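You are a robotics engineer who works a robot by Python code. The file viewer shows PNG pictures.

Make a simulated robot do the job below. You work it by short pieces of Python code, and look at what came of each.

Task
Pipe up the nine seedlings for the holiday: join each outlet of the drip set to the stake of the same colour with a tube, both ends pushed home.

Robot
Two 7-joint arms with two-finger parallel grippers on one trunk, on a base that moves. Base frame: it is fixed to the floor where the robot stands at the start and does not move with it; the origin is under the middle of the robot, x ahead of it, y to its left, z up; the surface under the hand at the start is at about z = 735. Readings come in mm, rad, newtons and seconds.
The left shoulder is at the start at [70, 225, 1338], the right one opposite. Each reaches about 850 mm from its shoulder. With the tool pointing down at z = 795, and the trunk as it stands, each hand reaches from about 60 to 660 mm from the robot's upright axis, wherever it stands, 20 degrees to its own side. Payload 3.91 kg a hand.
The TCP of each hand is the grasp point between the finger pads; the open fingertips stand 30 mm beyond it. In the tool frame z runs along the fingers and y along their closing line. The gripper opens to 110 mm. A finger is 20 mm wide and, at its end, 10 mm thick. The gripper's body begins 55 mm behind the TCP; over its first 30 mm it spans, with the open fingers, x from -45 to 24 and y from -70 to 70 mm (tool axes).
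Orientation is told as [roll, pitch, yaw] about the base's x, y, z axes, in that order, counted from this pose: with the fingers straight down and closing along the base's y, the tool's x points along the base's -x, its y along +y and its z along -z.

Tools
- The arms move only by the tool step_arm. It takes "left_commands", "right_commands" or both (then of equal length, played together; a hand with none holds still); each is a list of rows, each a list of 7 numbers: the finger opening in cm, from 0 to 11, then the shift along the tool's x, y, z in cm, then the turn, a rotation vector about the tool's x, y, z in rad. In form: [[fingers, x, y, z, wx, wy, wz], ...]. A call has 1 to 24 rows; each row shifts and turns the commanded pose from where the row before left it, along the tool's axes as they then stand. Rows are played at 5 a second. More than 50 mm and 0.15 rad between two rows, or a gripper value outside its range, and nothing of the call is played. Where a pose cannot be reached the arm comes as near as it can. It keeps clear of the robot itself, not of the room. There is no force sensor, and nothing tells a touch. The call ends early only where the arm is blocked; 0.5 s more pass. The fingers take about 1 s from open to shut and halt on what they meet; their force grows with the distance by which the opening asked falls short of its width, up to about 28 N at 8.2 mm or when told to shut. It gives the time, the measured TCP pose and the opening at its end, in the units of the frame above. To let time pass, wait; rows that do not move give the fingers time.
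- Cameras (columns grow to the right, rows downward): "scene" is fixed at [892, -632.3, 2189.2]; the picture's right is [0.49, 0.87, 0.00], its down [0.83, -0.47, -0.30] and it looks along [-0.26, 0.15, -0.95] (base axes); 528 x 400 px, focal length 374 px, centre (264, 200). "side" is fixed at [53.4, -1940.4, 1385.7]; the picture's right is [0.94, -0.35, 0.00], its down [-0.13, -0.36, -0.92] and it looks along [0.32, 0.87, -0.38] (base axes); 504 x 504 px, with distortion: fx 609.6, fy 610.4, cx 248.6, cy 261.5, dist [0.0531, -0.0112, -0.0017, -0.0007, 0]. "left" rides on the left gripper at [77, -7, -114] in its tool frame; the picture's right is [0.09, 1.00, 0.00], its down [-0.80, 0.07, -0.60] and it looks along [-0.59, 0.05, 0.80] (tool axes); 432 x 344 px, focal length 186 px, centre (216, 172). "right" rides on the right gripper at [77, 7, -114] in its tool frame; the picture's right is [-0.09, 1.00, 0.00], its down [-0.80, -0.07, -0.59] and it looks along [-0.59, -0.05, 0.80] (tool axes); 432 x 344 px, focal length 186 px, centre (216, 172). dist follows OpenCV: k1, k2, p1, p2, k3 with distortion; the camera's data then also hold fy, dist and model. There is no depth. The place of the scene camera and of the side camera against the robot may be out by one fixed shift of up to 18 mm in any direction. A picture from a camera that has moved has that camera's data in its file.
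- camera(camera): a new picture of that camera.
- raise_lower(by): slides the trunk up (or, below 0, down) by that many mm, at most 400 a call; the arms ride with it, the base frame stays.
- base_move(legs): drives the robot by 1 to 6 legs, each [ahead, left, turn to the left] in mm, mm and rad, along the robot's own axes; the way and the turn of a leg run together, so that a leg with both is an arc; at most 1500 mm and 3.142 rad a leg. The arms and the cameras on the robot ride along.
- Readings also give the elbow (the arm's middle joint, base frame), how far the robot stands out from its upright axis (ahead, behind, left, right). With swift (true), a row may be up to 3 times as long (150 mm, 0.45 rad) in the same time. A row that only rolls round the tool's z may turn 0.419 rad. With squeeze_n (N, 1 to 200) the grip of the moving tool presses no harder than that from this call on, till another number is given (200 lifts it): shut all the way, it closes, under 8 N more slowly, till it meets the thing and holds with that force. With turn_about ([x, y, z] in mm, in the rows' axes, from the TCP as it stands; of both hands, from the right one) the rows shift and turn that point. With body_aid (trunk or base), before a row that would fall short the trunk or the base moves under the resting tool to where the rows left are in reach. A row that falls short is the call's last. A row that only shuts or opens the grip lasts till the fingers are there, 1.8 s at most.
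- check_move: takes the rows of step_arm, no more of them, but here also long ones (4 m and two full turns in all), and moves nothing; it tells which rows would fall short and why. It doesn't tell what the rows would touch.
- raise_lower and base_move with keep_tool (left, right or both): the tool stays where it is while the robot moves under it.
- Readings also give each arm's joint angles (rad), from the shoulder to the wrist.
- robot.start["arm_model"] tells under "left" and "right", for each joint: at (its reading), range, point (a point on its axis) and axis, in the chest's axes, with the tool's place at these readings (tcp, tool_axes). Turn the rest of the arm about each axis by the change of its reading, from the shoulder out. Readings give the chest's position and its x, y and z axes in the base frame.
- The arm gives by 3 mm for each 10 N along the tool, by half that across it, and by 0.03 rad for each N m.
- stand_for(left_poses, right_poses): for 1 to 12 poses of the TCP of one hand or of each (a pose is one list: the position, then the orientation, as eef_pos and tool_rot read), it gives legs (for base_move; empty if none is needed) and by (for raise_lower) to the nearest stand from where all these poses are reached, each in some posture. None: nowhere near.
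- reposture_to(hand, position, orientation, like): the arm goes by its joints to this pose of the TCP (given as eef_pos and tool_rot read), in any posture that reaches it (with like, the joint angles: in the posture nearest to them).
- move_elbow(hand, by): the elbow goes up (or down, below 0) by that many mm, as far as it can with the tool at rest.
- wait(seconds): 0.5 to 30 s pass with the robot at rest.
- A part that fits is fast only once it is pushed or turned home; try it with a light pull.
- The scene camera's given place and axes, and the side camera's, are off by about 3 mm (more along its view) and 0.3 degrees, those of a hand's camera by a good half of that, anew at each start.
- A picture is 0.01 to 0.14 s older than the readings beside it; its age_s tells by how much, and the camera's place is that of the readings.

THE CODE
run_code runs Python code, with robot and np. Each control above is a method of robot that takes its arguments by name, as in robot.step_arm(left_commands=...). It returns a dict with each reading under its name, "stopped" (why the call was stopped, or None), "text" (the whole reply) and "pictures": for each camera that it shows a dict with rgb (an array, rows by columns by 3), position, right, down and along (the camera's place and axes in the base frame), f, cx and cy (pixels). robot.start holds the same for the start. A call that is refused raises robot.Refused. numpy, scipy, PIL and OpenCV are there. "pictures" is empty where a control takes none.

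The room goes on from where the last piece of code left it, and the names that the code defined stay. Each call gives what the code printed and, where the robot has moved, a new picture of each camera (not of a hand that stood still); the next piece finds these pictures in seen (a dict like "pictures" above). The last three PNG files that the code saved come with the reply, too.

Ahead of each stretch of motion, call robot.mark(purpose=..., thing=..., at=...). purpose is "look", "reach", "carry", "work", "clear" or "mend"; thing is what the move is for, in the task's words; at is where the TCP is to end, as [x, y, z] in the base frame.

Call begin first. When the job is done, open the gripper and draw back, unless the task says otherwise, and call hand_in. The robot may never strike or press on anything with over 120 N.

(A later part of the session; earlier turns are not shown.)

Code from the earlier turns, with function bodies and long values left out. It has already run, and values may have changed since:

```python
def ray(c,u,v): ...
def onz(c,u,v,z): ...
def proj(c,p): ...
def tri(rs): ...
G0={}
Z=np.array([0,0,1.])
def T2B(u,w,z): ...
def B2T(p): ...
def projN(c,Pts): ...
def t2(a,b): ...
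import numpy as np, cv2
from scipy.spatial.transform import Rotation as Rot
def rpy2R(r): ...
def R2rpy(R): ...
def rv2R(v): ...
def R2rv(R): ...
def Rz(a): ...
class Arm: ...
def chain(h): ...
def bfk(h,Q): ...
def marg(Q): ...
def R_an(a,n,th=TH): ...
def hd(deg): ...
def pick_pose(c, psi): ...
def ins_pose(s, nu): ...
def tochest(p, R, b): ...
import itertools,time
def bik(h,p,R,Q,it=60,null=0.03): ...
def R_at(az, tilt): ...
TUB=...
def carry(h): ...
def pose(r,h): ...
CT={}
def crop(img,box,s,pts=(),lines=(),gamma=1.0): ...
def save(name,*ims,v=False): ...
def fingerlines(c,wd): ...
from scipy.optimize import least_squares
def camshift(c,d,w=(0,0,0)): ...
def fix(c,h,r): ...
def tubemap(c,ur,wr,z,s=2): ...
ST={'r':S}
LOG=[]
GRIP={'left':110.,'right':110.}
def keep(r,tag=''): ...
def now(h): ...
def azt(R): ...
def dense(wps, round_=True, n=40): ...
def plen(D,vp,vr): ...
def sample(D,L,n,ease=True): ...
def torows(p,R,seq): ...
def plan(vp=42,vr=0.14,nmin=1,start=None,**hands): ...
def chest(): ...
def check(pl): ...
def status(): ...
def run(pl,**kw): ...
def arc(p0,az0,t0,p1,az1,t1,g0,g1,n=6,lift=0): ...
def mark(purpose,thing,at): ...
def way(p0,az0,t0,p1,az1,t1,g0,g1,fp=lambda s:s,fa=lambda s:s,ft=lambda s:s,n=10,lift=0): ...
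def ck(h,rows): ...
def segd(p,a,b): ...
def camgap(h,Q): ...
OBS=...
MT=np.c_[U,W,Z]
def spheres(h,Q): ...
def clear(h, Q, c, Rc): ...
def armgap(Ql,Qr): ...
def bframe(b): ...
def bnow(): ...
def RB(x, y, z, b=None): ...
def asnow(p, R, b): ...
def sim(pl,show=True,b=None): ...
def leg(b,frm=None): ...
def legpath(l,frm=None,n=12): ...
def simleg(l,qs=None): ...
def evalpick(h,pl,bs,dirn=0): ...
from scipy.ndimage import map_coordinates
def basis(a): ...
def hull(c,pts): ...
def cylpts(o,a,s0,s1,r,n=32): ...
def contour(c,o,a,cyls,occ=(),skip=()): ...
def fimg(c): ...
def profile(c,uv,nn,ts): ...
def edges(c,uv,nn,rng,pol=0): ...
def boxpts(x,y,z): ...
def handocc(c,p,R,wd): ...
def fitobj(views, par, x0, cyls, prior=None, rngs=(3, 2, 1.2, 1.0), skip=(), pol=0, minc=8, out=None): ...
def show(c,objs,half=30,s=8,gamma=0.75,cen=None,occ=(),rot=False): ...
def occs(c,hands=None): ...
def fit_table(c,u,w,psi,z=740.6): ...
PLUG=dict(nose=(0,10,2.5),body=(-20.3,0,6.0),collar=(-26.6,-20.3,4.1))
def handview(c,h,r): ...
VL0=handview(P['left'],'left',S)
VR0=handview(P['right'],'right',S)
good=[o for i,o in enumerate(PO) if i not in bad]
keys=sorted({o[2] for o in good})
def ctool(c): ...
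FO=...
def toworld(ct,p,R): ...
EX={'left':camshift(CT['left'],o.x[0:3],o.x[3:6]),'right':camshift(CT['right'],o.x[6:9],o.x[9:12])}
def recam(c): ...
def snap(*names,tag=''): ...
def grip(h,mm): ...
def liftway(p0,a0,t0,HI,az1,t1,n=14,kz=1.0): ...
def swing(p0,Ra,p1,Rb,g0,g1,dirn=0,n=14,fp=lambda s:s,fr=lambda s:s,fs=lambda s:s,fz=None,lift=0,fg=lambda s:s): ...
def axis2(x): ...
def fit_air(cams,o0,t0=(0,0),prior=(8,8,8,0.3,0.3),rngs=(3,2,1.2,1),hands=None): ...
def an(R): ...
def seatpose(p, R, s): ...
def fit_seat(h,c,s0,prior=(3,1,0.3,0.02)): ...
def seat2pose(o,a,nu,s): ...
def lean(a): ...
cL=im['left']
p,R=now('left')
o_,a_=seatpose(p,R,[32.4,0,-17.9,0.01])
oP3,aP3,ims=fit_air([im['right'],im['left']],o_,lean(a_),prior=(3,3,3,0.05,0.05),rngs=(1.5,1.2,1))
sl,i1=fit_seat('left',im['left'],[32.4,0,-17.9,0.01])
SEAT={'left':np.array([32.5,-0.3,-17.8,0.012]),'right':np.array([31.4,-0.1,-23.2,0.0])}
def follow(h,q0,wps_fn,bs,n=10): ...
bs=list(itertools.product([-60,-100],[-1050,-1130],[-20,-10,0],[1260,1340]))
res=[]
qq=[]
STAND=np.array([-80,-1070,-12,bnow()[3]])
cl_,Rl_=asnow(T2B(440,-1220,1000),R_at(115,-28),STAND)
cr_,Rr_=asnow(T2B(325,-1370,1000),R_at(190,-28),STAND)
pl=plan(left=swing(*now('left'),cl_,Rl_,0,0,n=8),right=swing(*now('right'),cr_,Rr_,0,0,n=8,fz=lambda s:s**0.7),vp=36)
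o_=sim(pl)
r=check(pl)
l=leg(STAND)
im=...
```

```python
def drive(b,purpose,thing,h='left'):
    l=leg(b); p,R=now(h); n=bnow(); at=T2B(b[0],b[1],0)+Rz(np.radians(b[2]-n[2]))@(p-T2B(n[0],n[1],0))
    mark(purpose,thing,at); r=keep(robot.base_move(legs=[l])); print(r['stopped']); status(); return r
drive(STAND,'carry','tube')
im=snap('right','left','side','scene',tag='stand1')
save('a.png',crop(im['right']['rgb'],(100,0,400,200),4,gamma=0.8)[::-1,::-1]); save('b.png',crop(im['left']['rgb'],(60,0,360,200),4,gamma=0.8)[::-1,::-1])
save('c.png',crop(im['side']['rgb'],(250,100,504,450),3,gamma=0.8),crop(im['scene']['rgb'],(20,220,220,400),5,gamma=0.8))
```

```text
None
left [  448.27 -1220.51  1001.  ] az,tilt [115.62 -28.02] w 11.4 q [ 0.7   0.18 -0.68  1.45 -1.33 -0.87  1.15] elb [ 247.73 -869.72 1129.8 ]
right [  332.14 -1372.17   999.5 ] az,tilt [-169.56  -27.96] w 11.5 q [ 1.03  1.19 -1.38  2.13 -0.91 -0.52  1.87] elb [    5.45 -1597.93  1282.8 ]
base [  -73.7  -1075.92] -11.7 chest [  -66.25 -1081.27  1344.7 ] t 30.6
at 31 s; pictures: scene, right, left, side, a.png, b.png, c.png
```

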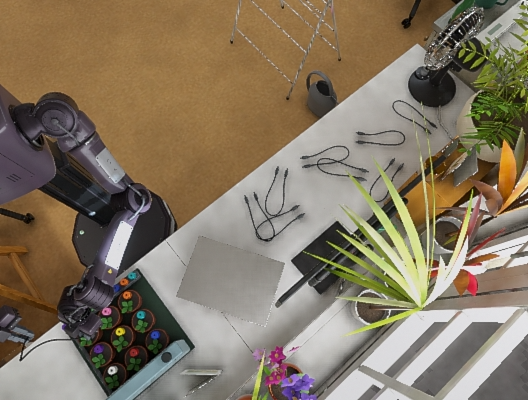

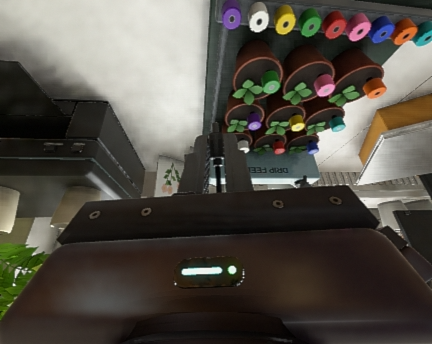

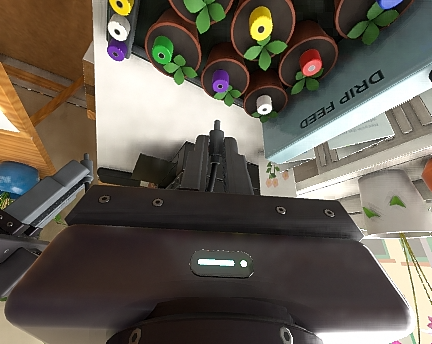

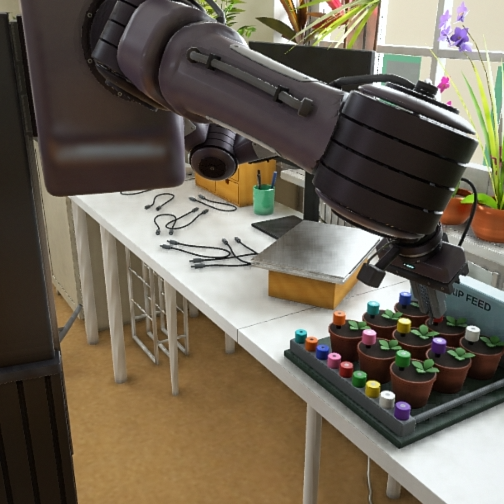

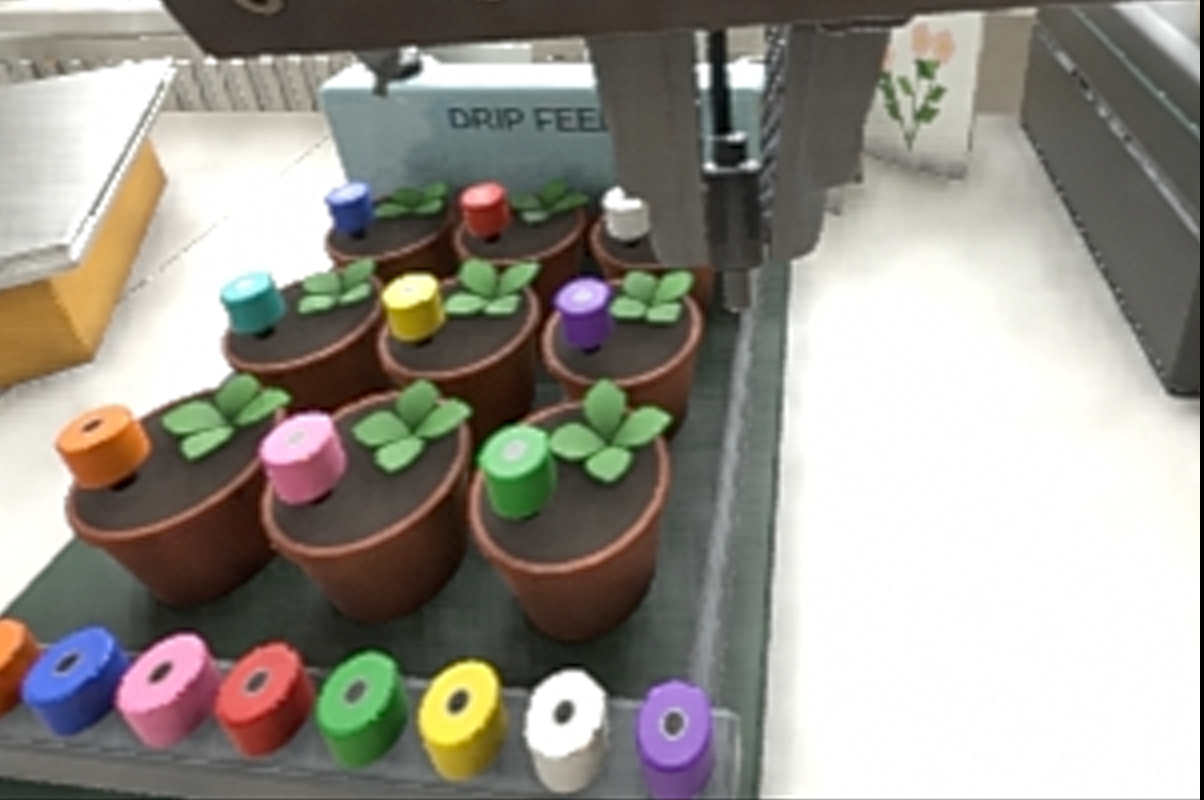

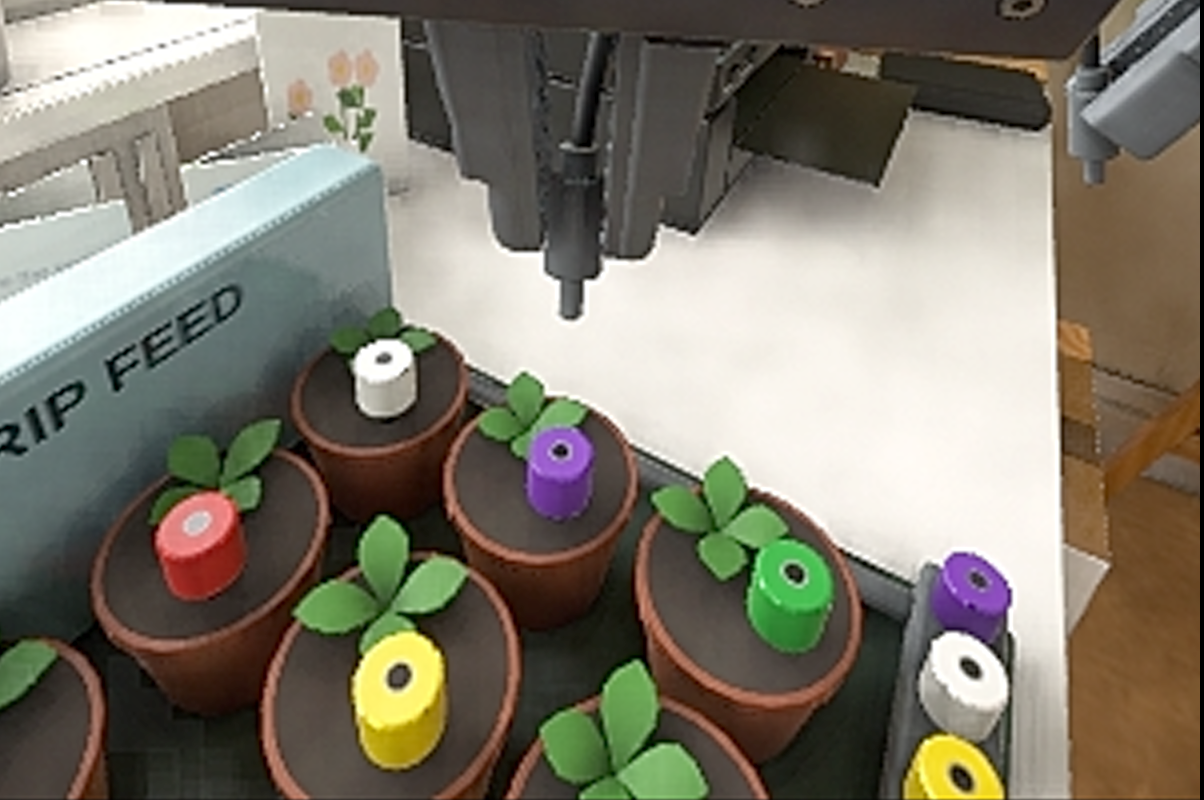

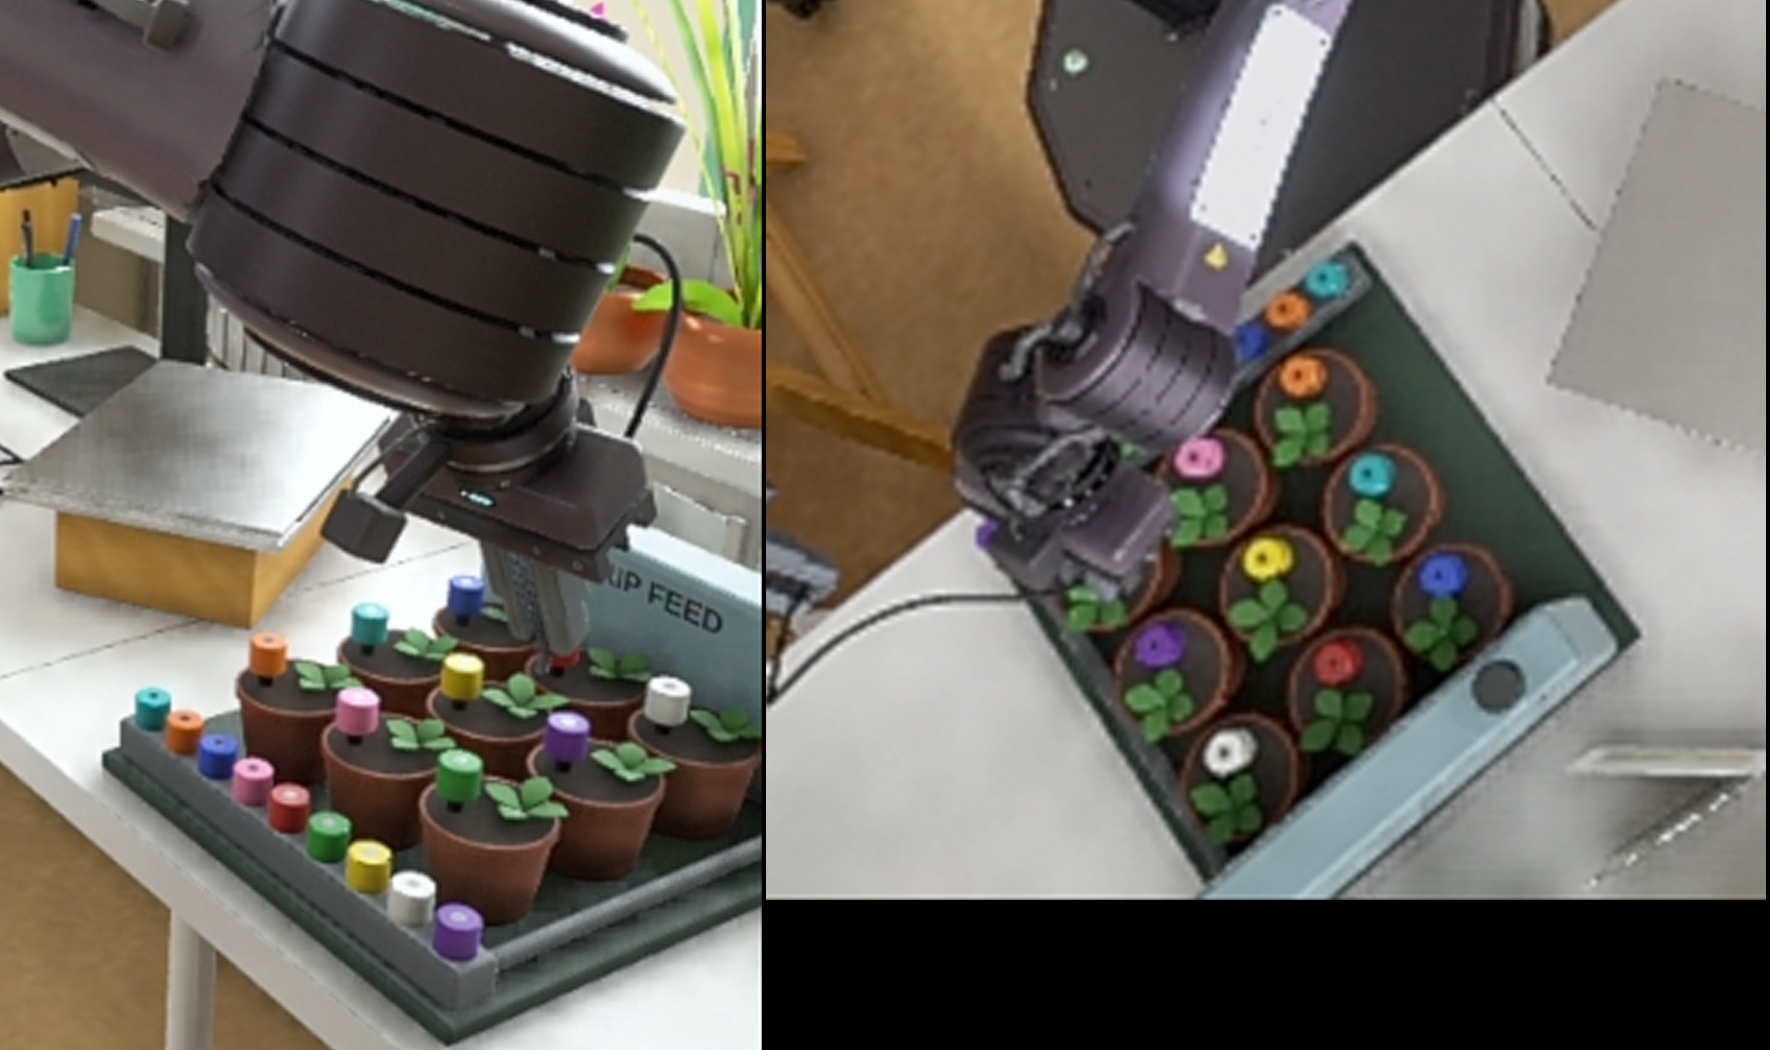

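```python
def hp(box,s,x,y): return (box[2]-x/s,box[3]-y/s)
Rb=(100,0,400,200); Lb=(60,0,360,200)
pr=dict(o_purple=(673,721),o_white=(564,711),o_yellow=(460,702),s_green=(515,450),s_purple=(583,295),s_yellow=(413,290),s_red=(484,194),s_white=(625,198))
pl_=dict(o_purple=(980,579),o_white=(969,669),o_yellow=(961,779),s_green=(795,573),s_purple=(561,450),s_yellow=(399,677),s_red=(197,524),s_white=(384,358))
dd=[]
for k in pr:
    p,e=tri([ray(im['right'],*hp(Rb,4,*pr[k])),ray(im['left'],*hp(Lb,4,*pl_[k]))]); print(k,B2T(p),B2T(p-G0[k]),np.array(e)); dd.append(p-G0[k])
dm=np.mean(dd,0)
CAP=dict(cap=(0,21,11.5))
ims=[[],[]]
for j,h in enumerate(('right','left')):
    for k in ('o_purple','o_white','s_green','s_purple','s_yellow'):
        ims[j].append(show(im[h],[(G0[k]+dm,-Z,CAP),(G0[k]+dm,-Z,dict(r=(0,0.01,4)))],half=20,s=8,rot=True))
save('a.png',np.hstack(ims[0]),np.hstack(ims[1]),v=True)
```

```text
o_purple [  335.3  -1343.5    794.56] [ 1.62 -4.76 -0.92] [0.85 0.85]
o_white [  335.84 -1308.24   793.24] [ 2.77 -4.22 -3.02] [0.96 0.96]
o_yellow [  335.4  -1273.66   793.22] [ 2.14 -4.56 -2.99] [0.81 0.81]
s_green [  394.44 -1277.43   838.13] [ 2.05 -4.41 -1.67] [0.65 0.65]
s_purple [  480.77 -1277.52   838.36] [ 2.08 -4.83 -2.01] [0.52 0.52]
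s_yellow [  481.16 -1191.92   837.1 ] [ 2.33 -5.11 -3.53] [0.06 0.06]
s_red [  567.48 -1191.37   837.58] [ 3.9  -3.4  -3.61] [0.13 0.13]
s_white [  566.68 -1277.11   838.1 ] [ 3.08 -3.31 -3.39] [0.92 0.92]
at 31 s; pictures: a.png
```

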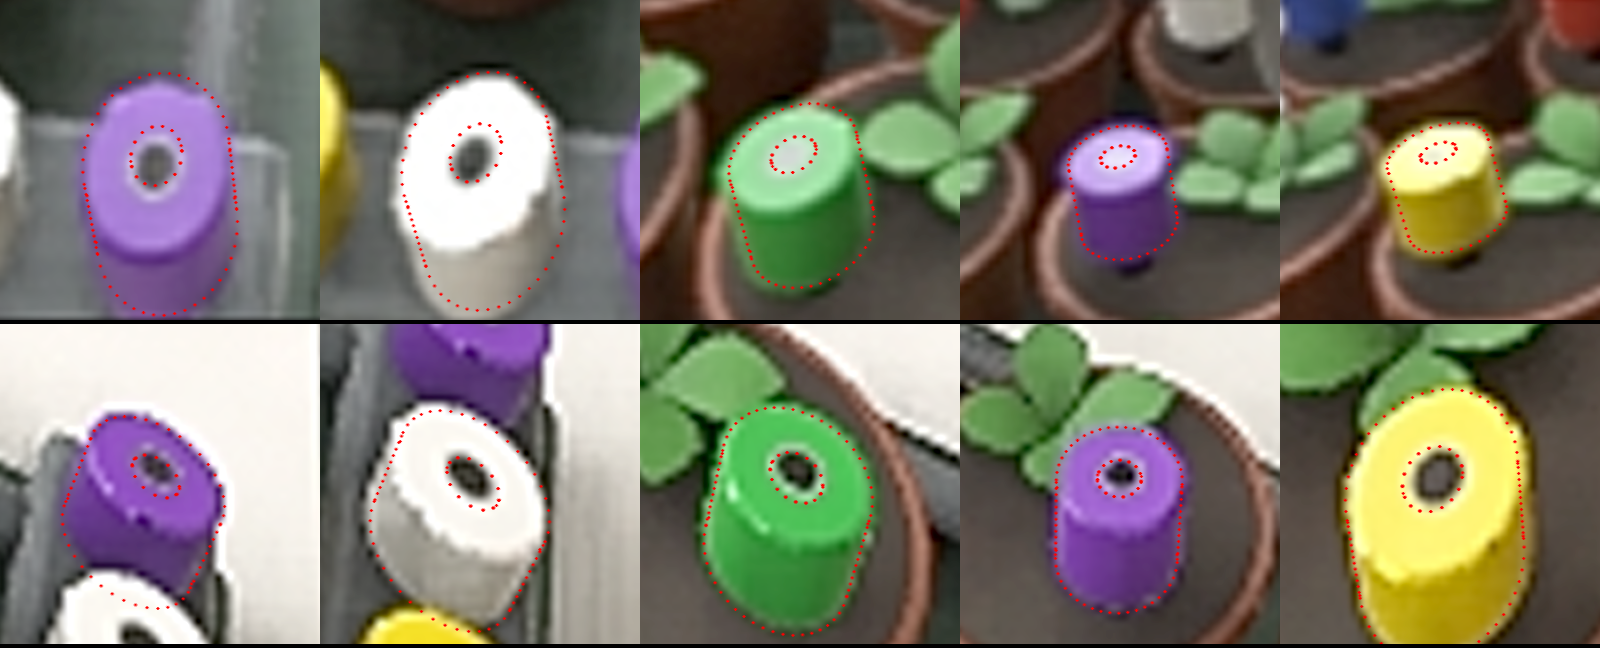

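```python
CAP=dict(cap=(0,21,12.0))
def holeray(c,s,it=4):
    s=np.array(s,float); g=np.arange(-9,9.01,0.25); X,Y=np.meshgrid(g,g); r=np.hypot(X,Y)
    for i in range(it):
        uv=projN(c,s+np.dstack([X,Y,0*X]))-0.5
        I=np.stack([map_coordinates(F,[uv[...,1],uv[...,0]],order=1,mode='nearest') for F in fimg(c)],-1)
        v=c['position']-s; el=np.arctan2(v[2],np.hypot(v[0],v[1])); e=v[:2]/np.hypot(v[0],v[1]); side=np.abs(X*e[0]+Y*e[1])<5
        m=np.median(I[(r>6.3)&(r<8.8)&side],0); d=np.linalg.norm(I-m,axis=-1); top=np.percentile(d[r<4],70)
        w=np.clip(d/top-0.35,0,0.45)*(r<5.8)
        s[:2]+=[(w*X).sum()/w.sum(),(w*Y).sum()/w.sum()]
    o=np.array(c['position']); return o,(s-o)/np.linalg.norm(s-o),s
def fit_cap(cams,s0,extra=None,prior=(4,4,4),rngs=(2,1.2,1)):
    views=[(c,(occs(c) if 'tp' in c else [])+(extra[i] if extra else [])) for i,c in enumerate(cams)]
    return fitobj(views,lambda x,i:(x,-Z),s0,CAP,prior=prior,rngs=rngs,minc=10)
G={k:G0[k]+dm for k in G0}
for k in pr:
    rs=[holeray(im[h],G[k]) for h in ('right','left')]; p,e=tri([r[:2] for r in rs])
    x,sd,q=fit_cap([im['right'],im['left']],G[k]); print(k,'hole',B2T(p),np.round(e[0],2),'cap',B2T(x),sd,q)
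```

```text
o_purple hole [  335.47 -1343.67   793.26] 1.04 cap [  336.17 -1343.83   791.71] [0.15 0.16 0.34] (116, 0.4941401795945138)
o_white hole [  335.37 -1308.55   793.58] 1.0 cap [  335.66 -1307.94   792.77] [0.14 0.16 0.32] (138, 0.5865964763601106)
o_yellow hole [  335.24 -1273.46   793.93] 0.97 cap [  334.93 -1272.63   792.84] [0.14 0.18 0.34] (103, 0.5164558858419533)
s_green hole [  394.47 -1277.4    837.93] 0.62 cap [  394.8  -1277.22   837.38] [0.11 0.17 0.26] (148, 0.458078270105302)
s_purple hole [  480.96 -1277.55   837.84] 0.37 cap [  480.93 -1277.36   837.48] [0.19 0.18 0.29] (133, 0.3473671630720385)
s_yellow hole [  480.41 -1191.39   838.72] 0.08 cap [  480.45 -1191.17   838.29] [0.16 0.1  0.28] (143, 0.32381276769139944)
s_red hole [  565.72 -1190.64   838.96] 0.7 cap [  567.33 -1191.13   837.32] [0.35 0.12 0.4 ] (124, 0.3516617981521492)
s_white hole [  569.49 -1279.33   837.55] 1.41 cap [  566.96 -1276.92   838.32] [0.35 0.21 0.4 ] (96, 0.2836923208031243)
at 31 s; pictures: none, as the robot has not moved
```

```python
for k in G:
    t=B2T(G[k]); 
    if k[0]=='s': t[2]=838.0
    else: t[2]=793.5
    G[k]=T2B(*t)
G['s_white']=T2B(566.5,-1277.1,838)
ph,Rh=seat2pose(G['s_white']+Z*18,-Z,112,SEAT['left'])
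prh=T2B(365,-1385,925)
pl=plan(left=swing(*now('left'),ph+Z*25,Rh,0,0,n=8,fp=lambda s:1-(1-s)**1.3,fz=lambda s:s**1.2)+[(ph,Rh,0)],right=swing(*now('right'),prh,R_at(188,-42),0,0,n=6),vp=28); sim(pl); r=check(pl)
if 'every row' in r['text']:
    mark('carry','tube',ph); run(pl); status()
    im=snap('right','left','side','scene',tag='hov1')
    save('a.png',crop(im['right']['rgb'],(200,90,320,200),7,gamma=0.8)[::-1,::-1],crop(im['left']['rgb'],(160,80,280,190),7,gamma=0.8)[::-1,::-1])
```

```text
left 8 rows; err 0.0 margin 0.23 camgap 136 q [ 0.9   0.09 -1.09  0.67 -0.61 -0.08  0.63] near {'tank': 33, 'set': 69}
right 8 rows; err 0.0 margin 0.40 camgap 154 q [ 0.69  1.16 -1.37  1.94 -0.21 -0.55  1.38] near {}
arm gap 91
every row is in reach
left off [-0.88 -1.2   1.12] rot 0.004
right off [-0.8   0.88  0.1 ] rot 0.006
left [  559.09 -1261.32   889.4 ] az,tilt [111.87 -45.61] w 11.4 q [ 0.8   0.04 -0.77  0.7  -0.69 -0.27  0.39] elb [ 259.62 -912.51 1137.6 ]
right [  364.2  -1384.12   925.1 ] az,tilt [-171.88  -42.28] w 11.5 q [ 0.8   1.18 -1.5   1.97 -0.18 -0.55  1.42] elb [  -12.52 -1597.24  1250.2 ]
base [  -73.73 -1075.51] -11.7 chest [  -68.45 -1078.83  1336.7 ] t 33.9
at 34 s; pictures: scene, right, left, side, a.png
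```

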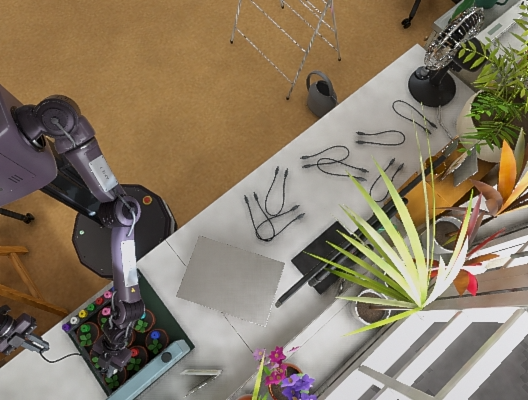

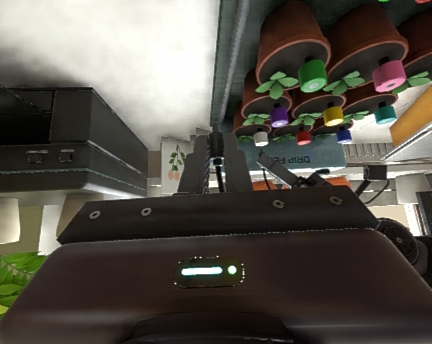

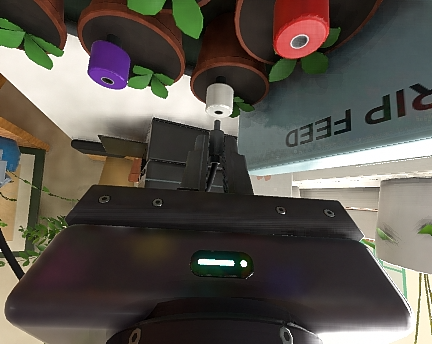

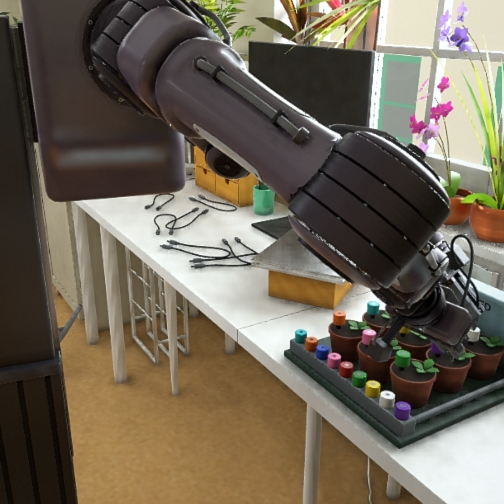

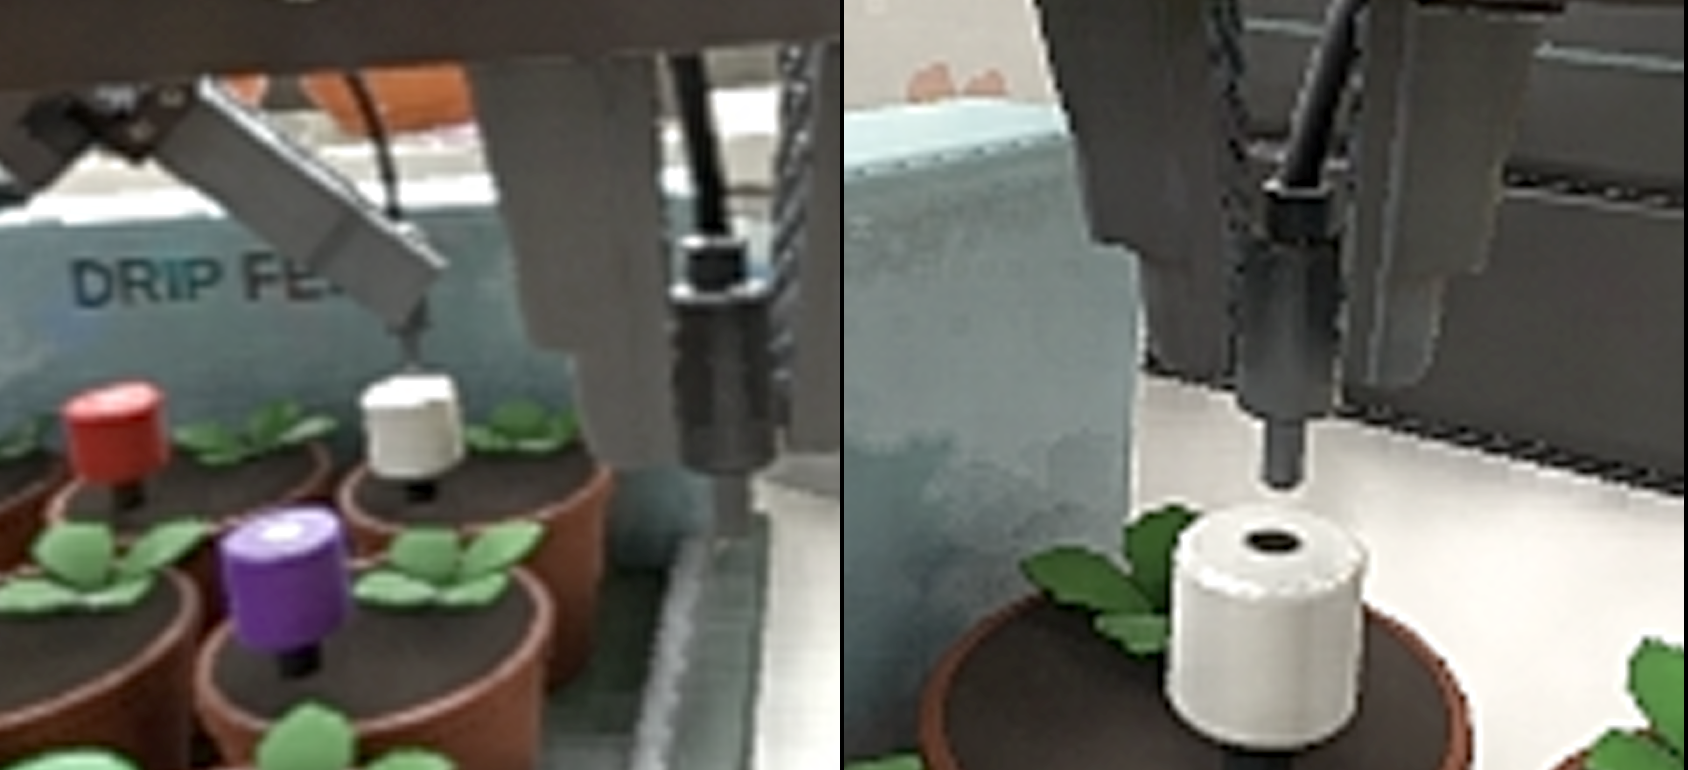

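```python
SOBS=[]
def socket_obs(c,keys,show_=True):
    oc=occs(c,['left','right']) if False else occs(c); tiles=[]
    for k in keys:
        uv=projN(c,G[k][None])[0]
        if not(12<uv[0]<420 and 12<uv[1]<190): continue
        if any(cv2.pointPolygonTest(h_,tuple(map(float,uv)),True)>-4 for h_ in oc): continue
        v=G[k]-c['position']; v/=np.linalg.norm(v); e1,e2=basis(v)
        par=lambda x,i:(G[k]+e1*x[0]+e2*x[1],-Z)
        x,sd,q=fitobj([(c,oc)],par,[0,0],CAP,prior=(4,4),rngs=(2,1.2,1),minc=10); o=par(x,0)[0]
        _,_,s=holeray(c,o); u1=projN(c,o[None])[0]; u2=projN(c,s[None])[0]
        SOBS.append(dict(c=c,k=k,cap=u1,hole=u2,q=q,el=np.degrees(np.arcsin(-v[2]))))
        t=show(c,[(o,-Z,CAP),(s,-Z,dict(r=(0,0.01,4)))],half=20,s=4,rot=True,occ=oc).copy(); cv2.putText(t,'%d'%(len(SOBS)-1),(2,14),0,0.5,(0,255,255),1); tiles.append(t)
    return tiles
def sheet(name,tiles,n=9):
    tiles=list(tiles)
    while len(tiles)%n: tiles.append(np.zeros_like(tiles[0]))
    save(name,np.vstack([np.hstack(tiles[i:i+n]) for i in range(0,len(tiles),n)]))
tiles=[]
for c in LOG:
    if c['tag'] in('stand1','hov1') and c['name'] in ('left','right'): tiles+=socket_obs(c,G.keys())
sheet('a.png',tiles)
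for i,o_ in enumerate(SOBS): print(i,o_['c']['name'],o_['k'],o_['cap']-projN(o_['c'],G[o_['k']][None])[0],o_['hole']-o_['cap'],round(o_['q'][1],2),int(o_['el']))
```

```text
0 right o_orange [ 1.46 -0.68] [0.19 0.23] 0.36 40
1 right o_blue [ 1.73 -0.89] [0.12 0.07] 0.44 43
2 right o_pink [ 1.29 -0.5 ] [0.13 0.08] 0.3 47
3 right o_red [ 0.71 -0.37] [0.41 0.07] 0.39 50
4 right o_green [ 0.22 -0.3 ] [ 0.72 -0.54] 0.44 54
5 right o_yellow [ 0.86 -1.2 ] [-0.02  0.18] 0.29 58
6 right o_white [ 0.55 -0.96] [-0.08 -0.02] 0.29 61
7 right o_purple [ 0.04 -2.02] [0.08 0.33] 0.47 64
8 right s_orange [ 0.81 -0.61] [0.3 0.3] 0.39 33
9 right s_pink [ 0.54 -0.71] [0.04 0.03] 0.28 40
10 right s_green [ 0.62 -0.92] [-0.27  0.27] 0.39 46
11 right s_teal [ 0.54 -0.37] [0.32 0.45] 0.39 30
12 right s_yellow [ 0.41 -0.32] [-0.19  0.26] 0.22 34
13 right s_purple [ 0.05 -0.52] [-0.19  0.19] 0.31 37
14 right s_blue [ 0.39 -0.35] [-0.17  0.35] 0.36 26
15 right s_red [ 0.42 -0.06] [0.55 0.04] 0.29 29
16 left o_white [0.56 0.64] [-0.15  0.27] 0.36 53
17 left o_purple [0.39 0.09] [-0.36  0.62] 0.48 49
18 left s_green [0.04 0.17] [-0.09  0.18] 0.37 54
19 left s_yellow [-0.58  0.02] [-0.14  0.18] 0.29 61
20 left s_purple [-0.27  0.14] [0.03 0.23] 0.34 50
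21 left s_red [ 1.34 -0.4 ] [-0.14  0.32] 0.39 49
22 left s_white [0.31 0.39] [-0.12  0.08] 0.28 43
23 right s_pink [ 3.09 -0.04] [ 0.15 -0.07] 0.39 24
24 right s_green [ 2.08 -0.11] [-0.11  0.47] 0.4 30
25 right s_teal [2.41 0.35] [-2.11  0.38] 0.53 17
26 right s_yellow [1.85 0.44] [ 0.47 -0.14] 0.36 20
27 right s_purple [1.46 0.19] [-0.29  0.3 ] 0.39 23
28 right s_blue [1.53 0.26] [-0.75  0.58] 0.46 15
29 right s_red [1.87 0.61] [-1.19  0.34] 0.28 16
30 right s_white [1.01 0.65] [ 0.47 -0.33] 0.26 18
31 left s_purple [-3.27 -0.44] [-0.44  0.97] 0.48 28
32 left s_red [ 2.02 -3.16] [-0.1   2.01] 0.43 41
33 left s_white [-0.98  1.22] [-0.07 -0.23] 0.47 26
at 34 s; pictures: a.png
```

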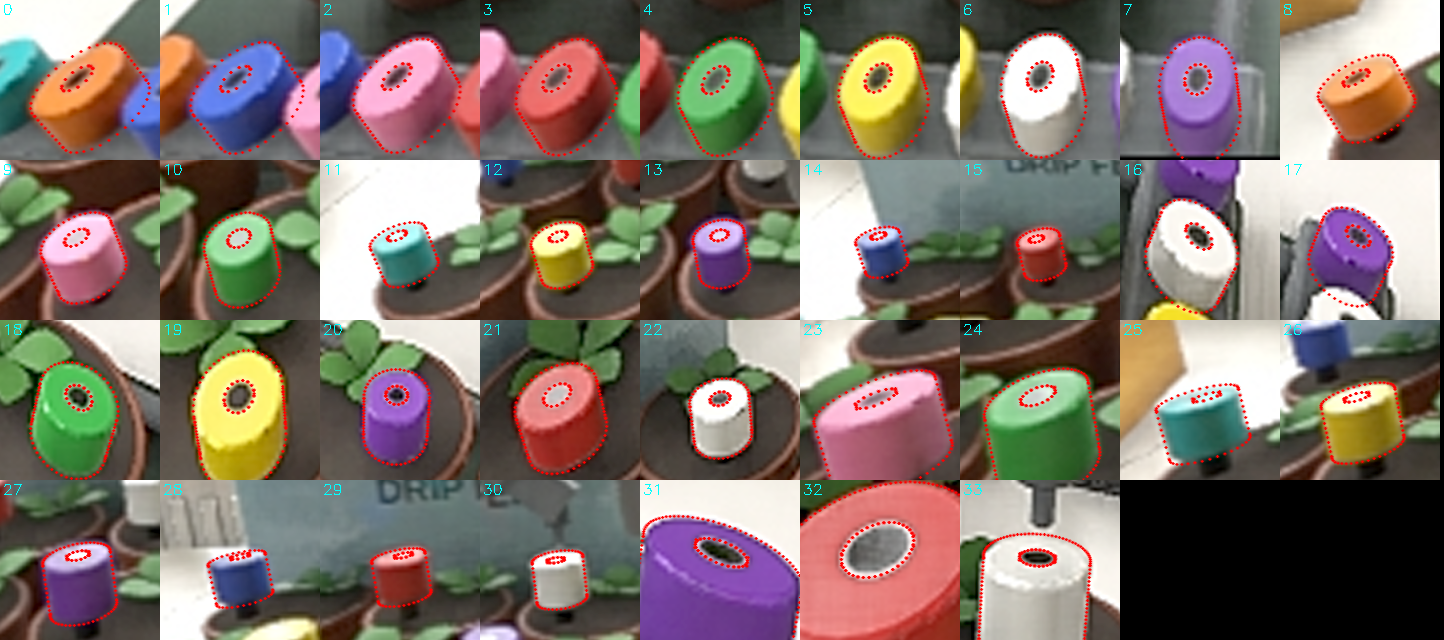

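```python
SK=list(G.keys())
def BA(verbose=True,sp=0.6,sr=0.0012):
    global EX
    views=[]; 
    def vi(c):
        for i,v in enumerate(views):
            if v is c: return i
        views.append(c); return len(views)-1
    O=[(vi(c),'p',keys.index(k),uv,0.35) for vn,c,k,uv,_ in good]
    for o_ in SOBS:
        if o_.get('bad'): continue
        uv=(o_['cap']+o_['hole'])/2 if o_['el']>25 and np.linalg.norm(o_['cap']-o_['hole'])<0.8 else (o_['cap'] if o_['el']<=35 else o_['hole'])
        O.append((vi(o_['c']),'s',SK.index(o_['k']),uv,0.3))
    nv=len(views); npl=len(keys); i1=16+6*nv; i2=i1+2*npl; i3=i2+3*18
    ov=np.array([o[0] for o in O]); ouv=np.array([o[3] for o in O]); osg=np.array([o[4] for o in O]); oi=np.array([o[2]+(npl if o[1]=='s' else 0) for o in O])
    TP=np.array([v['tp'] for v in views]); TR=np.array([v['tR'] for v in views]); isl=np.array([v['name']=='left' for v in views])
    grid=np.array([[0,4-j,0] if k[0]=='o' else [1,0,0] for j,k in enumerate(SK)],float)
    def res(x,ret=False):
        E={'left':camshift(CT['left'],x[0:3],x[3:6]),'right':camshift(CT['right'],x[6:9],x[9:12])}
        hw,zt,gap,zz=x[12:16]; pn=x[16:i1].reshape(nv,6); XY=x[i1:i2].reshape(-1,2); SS=x[i2:i3].reshape(-1,3); m=x[i3:]; r=[]
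        for h,wd,ob,idx in FO:
            y=(wd+gap)/2; X=np.array([[hw,-y,zt],[-hw,-y,zt],[hw,y,zt],[-hw,y,zt]])[idx]; r.append((projN(E[h],X)-ob).ravel()/0.4)
        Pw=np.vstack([np.c_[XY,np.full(npl,zz)],SS])@MT.T
        Rv=Rot.from_rotvec(pn[:,3:]).as_matrix()@TR; Xt=np.einsum('nji,nj->ni',Rv[ov],Pw[oi]-(TP+pn[:,:3])[ov])
        uv=np.where(isl[ov][:,None],projN(E['left'],Xt),projN(E['right'],Xt)); rp=(uv-ouv)
        if ret: return rp,E,SS,pn
        # regular layout: outlets in a row, stakes on a square grid
        Mo=np.array([[m[0],m[1]-m[2]*j,m[3]] for j in range(9)]); Ms=np.array([[m[4]+m[5]*(j//3),m[6]-m[5]*(j%3),m[7]] for j in range(9)])
        Mm=np.vstack([Mo,Ms]); cen=np.array([450,-1190,0]); Mm=(Mm-cen)@Rz(m[8]).T+cen
        return np.concatenate(r+[(rp/osg[:,None]).ravel(),x[0:3]/3,x[3:6]/0.003,x[6:9]/3,x[9:12]/0.003,[(zt-29.3)/0.5,gap/1.5,(zz-741)/1.5],(pn/np.array([sp]*3+[sr]*3)).ravel(),((SS-Mm)/np.array([0.3,0.3,0.1])).ravel()])
    x0=np.r_[np.zeros(12),9.2,29.3,0,741,np.zeros(6*nv),np.array([TUB0[k[0]][k[1]][:2] for k in keys],float).ravel(),np.array([B2T(G[k]) for k in SK]).ravel(),335,-1063,35,793.5,394.5,86,-1105,838,0]
    o=least_squares(res,x0,loss='soft_l1',f_scale=1.5,x_scale='jac',max_nfev=40); sd=np.sqrt(np.diag(np.linalg.inv(o.jac.T@o.jac)))
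    rp,E,SS,pn=res(o.x,True)
    print('L',o.x[:3],o.x[3:6]*1000,'R',o.x[6:9],o.x[9:12]*1000,'geo',o.x[12:16],'\nsd',sd[:3],sd[6:9],'layout',o.x[i3:-1],o.x[-1]*1000,'rms',np.sqrt((rp**2).mean()))
    if verbose:
        for v,p_ in zip(views,pn): print(v['name'],v.get('tag'),B2T(p_[:3]),p_[3:]*1000)
    return E,{k:MT@s for k,s in zip(SK,SS)}
TUB0=dict(TUB)
E_,G_=BA()
for k in G_: print(k,B2T(G_[k]))
```

```text
L [ 1.39 -0.14 -2.45] [0.04 2.79 0.06] R [-0.76 -0.72  2.17] [1.81 0.18 1.  ] geo [  9.31  29.55   2.02 741.92] 
sd [0.5  0.4  0.68] [0.45 0.35 0.75] layout [  334.86 -1062.07    35.1    794.27   393.61    85.86 -1105.08   838.96] 0.3976607314700894 rms 0.15007301277667237
left None [-0.32  0.28 -0.25] [0.19 0.34 0.02]
right None [-0.04 -0.22 -0.02] [-0.31  0.03 -0.2 ]
left pre1 [0.06 0.02 0.13] [-0.02 -0.22  0.06]
right pre1 [ 0.29 -0.08 -0.01] [-0.01 -0.06 -0.03]
right stand1 [0.32 0.52 0.36] [ 0.35 -0.29  0.99]
left stand1 [-0.82  0.22  0.24] [ 0.18  0.4  -0.88]
right hov1 [ 0.23 -0.46 -0.39] [-0.29  0.19 -0.91]
left hov1 [ 0.08 -0.19 -0.21] [-0.34  0.51  0.56]
o_teal [  334.81 -1062.12   794.27]
o_orange [  334.81 -1097.22   794.27]
o_blue [  334.89 -1132.3    794.27]
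o_pink [  334.85 -1167.42   794.27]
o_red [  334.91 -1202.58   794.26]
o_green [  334.87 -1237.58   794.27]
o_yellow [  334.86 -1272.69   794.27]
o_white [  334.93 -1307.87   794.28]
o_purple [  334.89 -1342.89   794.25]
s_orange [  393.54 -1105.11   838.96]
s_pink [  393.58 -1190.93   838.96]
s_green [  393.69 -1276.92   838.94]
s_teal [  479.43 -1105.08   838.96]
s_yellow [  479.51 -1191.     838.98]
s_purple [  479.43 -1276.65   838.92]
s_blue [  565.34 -1105.14   838.95]
s_red [  565.35 -1190.76   838.98]
s_white [  565.41 -1276.78   839.  ]
at 34 s; pictures: none, as the robot has not moved
```

```python
EX=E_; G=G_
for c in LOG+[VL0,VR0]:
    if 'tp' in c: recam(c)
def aim(h,im,k,seat_prior=(1.5,0.6,0.3,0.01),refit=True):
    c=im[h]; p,R=c['tp'],c['tR']; F=an(R); tiles=[]
    if refit:
        s,i1=fit_seat(h,c,SEAT[h],prior=seat_prior); SEAT[h]=np.r_[s[0],s[1],SEAT[h][2:]]
    o,a=seatpose(p,R,SEAT[h]); pocc=[hull(c,cylpts(o,a,*PLUG[q])) for q in PLUG]
    x,sd,q=fit_cap([c],G[k],extra=[pocc],prior=(3,3,3)); uvc=projN(c,x[None])[0]
    _,_,s=holeray(c,x); uvh=projN(c,s[None])[0]
    uv=(uvc+uvh)/2 if np.linalg.norm(uvc-uvh)<1.0 else uvc
    r=least_squares(lambda y:np.r_[(projN(c,y[None])[0]-uv)/0.25,(y-G[k])/0.7],G[k]).x
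    tip=o+a*10; d=r-tip
    print('cap-hole px',uvc-uvh,'fit',q,'socket-G',B2T(r-G[k]),'| tip to hole: y %.2f n %.2f down %.2f'%(d@F[:,1],(d*[1,1,0])@F[:,2],-d[2]),'axis lean',np.degrees(lean(a)))
    tiles.append(show(c,[(o,a,PLUG),(r,-Z,CAP),(r,-Z,dict(r=(0,0.01,4)))],half=30,s=9,rot=True,cen=projN(c,tip[None])[0]))
    oh='right' if h=='left' else 'left'
    if oh in im:
        c2=im[oh]; t=show(c2,[(o,a,PLUG),(r,-Z,CAP)],half=22,s=12,rot=False,cen=projN(c2,tip[None])[0]).copy(); cen=projN(c2,tip[None])[0]; x0,y0=int(cen[0]-22),int(cen[1]-22)
        for sg in (-1,1):
            L=projN(c2,np.array([[10,sg*16,5],[10,sg*16,30],[-10,sg*16,30],[-10,sg*16,5.]])@R.T+p); L=((L-[x0,y0])*12-0.5)
            cv2.polylines(t,[(L*16).astype(np.int32)],False,(0,255,0),1,cv2.LINE_AA,4)
        tiles.append(t[::-1,::-1])
    return d,r,tiles
d,sock,tiles=aim('left',im,'s_white'); save('a.png',*tiles)
```

```text
left seat a,y,n [ 32.72  -0.3  -17.77] lean 0.7 sd [0.2  0.11 0.3 ] (46, 0.330254754031424)
cap-hole px [ 0.06 -0.21] fit (129, 0.42921751505504463) socket-G [ 0.01 -0.09  0.17] | tip to hole: y 0.55 n 1.34 down 7.70 axis lean [-0.22 -0.  ]
at 34 s; pictures: a.png
```

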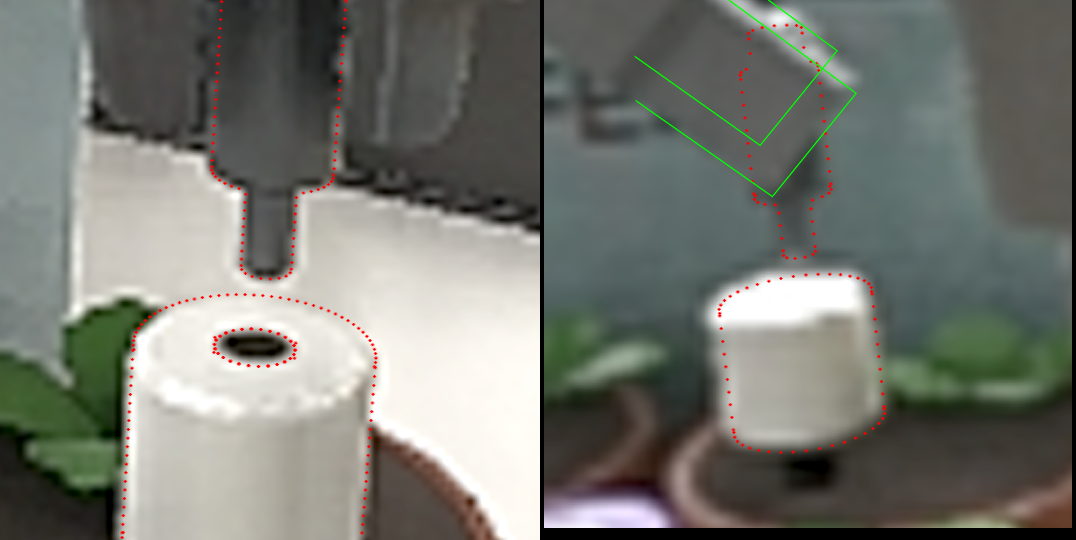

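```python
def shift(h,deltas,g=None):
    p,R=now(h); seq=[]; q=p.copy()
    for d_ in deltas: q=q+d_; seq.append((q.copy(),R,GRIP[h] if g is None else g))
    return {h:(torows(p,R,seq),seq)}
dxy=d*[1,1,0]; p_h,_=now('left')
mark('work','tube',p_h+d-Z*10)
run(shift('left',[dxy-Z*2,-Z*3,-Z*3,-Z*2.7,-Z*2]))
im=snap('left','right',tag='in1'); status()
d2,sock2,tiles=aim('left',im,'s_white'); save('a.png',*tiles,crop(im['left']['rgb'],(190,105,245,165),9,gamma=0.75)[::-1,::-1])
```

```text
left off [-0.74  0.53  1.5 ] rot 0.005
left [  558.33 -1259.35   878.2 ] az,tilt [111.86 -45.84] w 11.4 q [ 0.8   0.03 -0.78  0.65 -0.67 -0.23  0.36] elb [ 261.64 -921.33 1139.7 ]
right [  364.01 -1384.08   925.2 ] az,tilt [-171.88  -42.28] w 11.5 q [ 0.8   1.18 -1.5   1.97 -0.18 -0.55  1.42] elb [  -12.52 -1597.24  1250.2 ]
base [  -73.73 -1075.51] -11.7 chest [  -67.46 -1079.52  1337.1 ] t 35.5
left seat a,y,n [ 32.81  -0.23 -17.76] lean 0.8 sd [0.23 0.12 0.3 ] (45, 0.4698593792793223)
cap-hole px [ 0.5  -0.98] fit (120, 0.43451012564086783) socket-G [-0.49  0.13 -0.79] | tip to hole: y 0.12 n -0.20 down -2.56 axis lean [-0.24 -0.26]
at 35 s; pictures: scene, left, side, a.png
```

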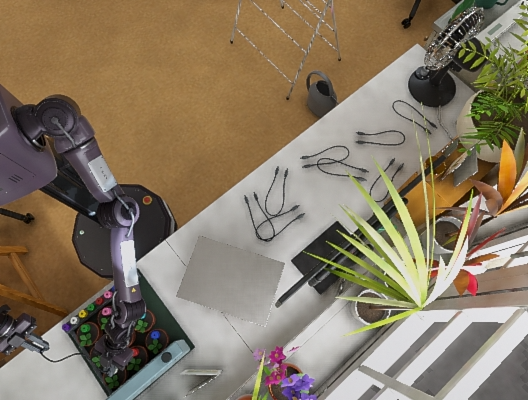

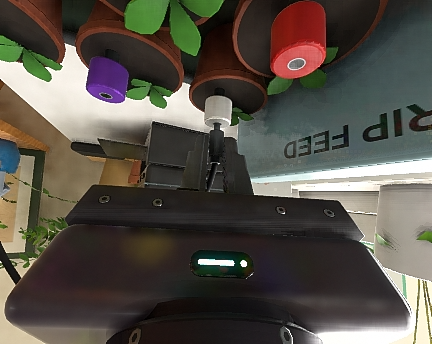

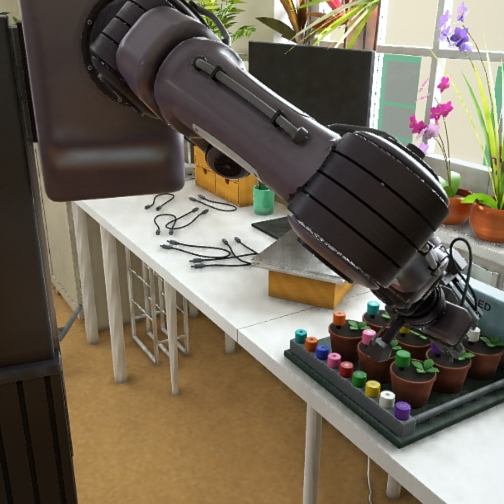

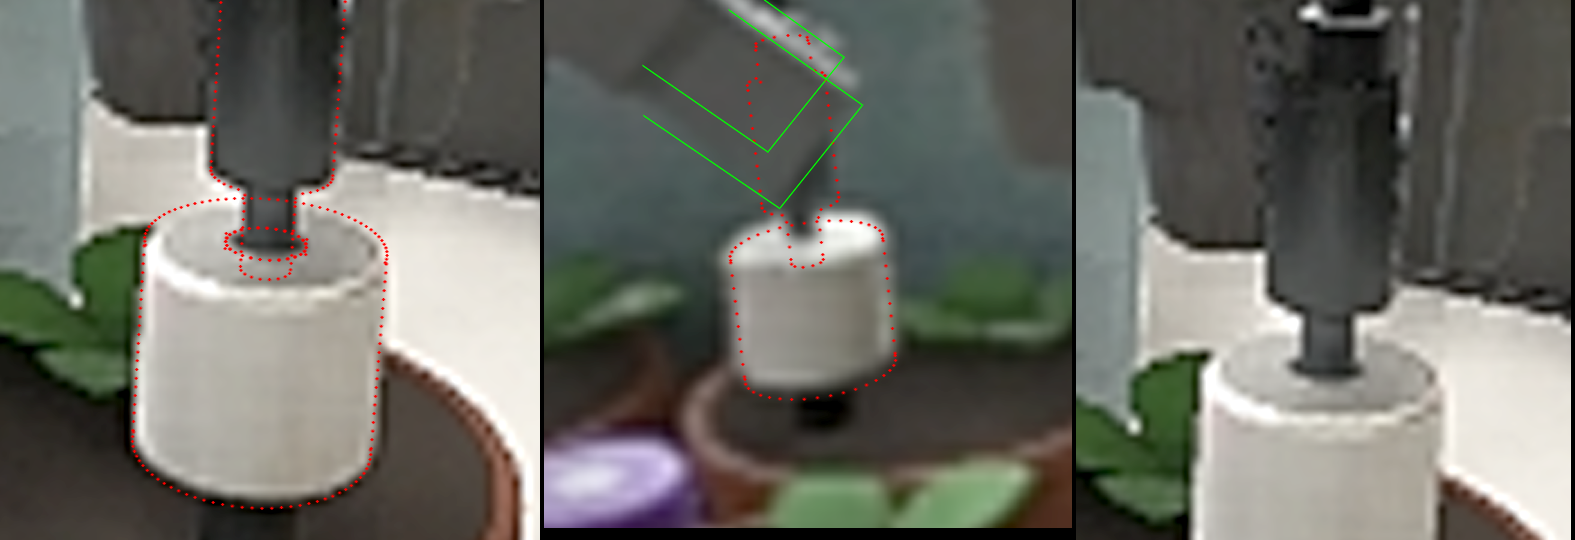

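```python
run(shift('left',[-Z*3,-Z*3,-Z*2,-Z*1.5,-Z*0.0]))
im=snap('left','right',tag='home1'); status()
d2,sock2,tiles=aim('left',im,'s_white'); save('a.png',*tiles,crop(im['left']['rgb'],(190,105,245,165),9,gamma=0.75)[::-1,::-1])
print((now('left')[0]-Z*SEAT['left'][0]-sock)[2])
```

```text
left off [-0.08 -1.    3.9 ] rot 0.003
left [  558.25 -1260.35   872.6 ] az,tilt [111.76 -45.95] w 11.4 q [ 0.81  0.01 -0.78  0.59 -0.66 -0.2   0.34] elb [ 261.61 -922.03 1140.7 ]
right [  363.83 -1383.95   925.3 ] az,tilt [-171.88  -42.28] w 11.5 q [ 0.8   1.18 -1.5   1.96 -0.19 -0.55  1.42] elb [   -9.7  -1594.61  1247.  ]
base [  -73.73 -1075.51] -11.7 chest [  -69.85 -1078.16  1337.6 ] t 36.6
left seat a,y,n [ 32.72  -0.03 -17.78] lean 0.7 sd [0.23 0.15 0.3 ] (31, 0.2977052985988083)
cap-hole px [0. 0.] fit (102, 0.31594857193721165) socket-G [-0.59 -0.91  1.63] | tip to hole: y -0.10 n -0.15 down -10.45 axis lean [-0.23 -0.38]
0.7071642303239969
at 37 s; pictures: scene, left, side, a.png
```

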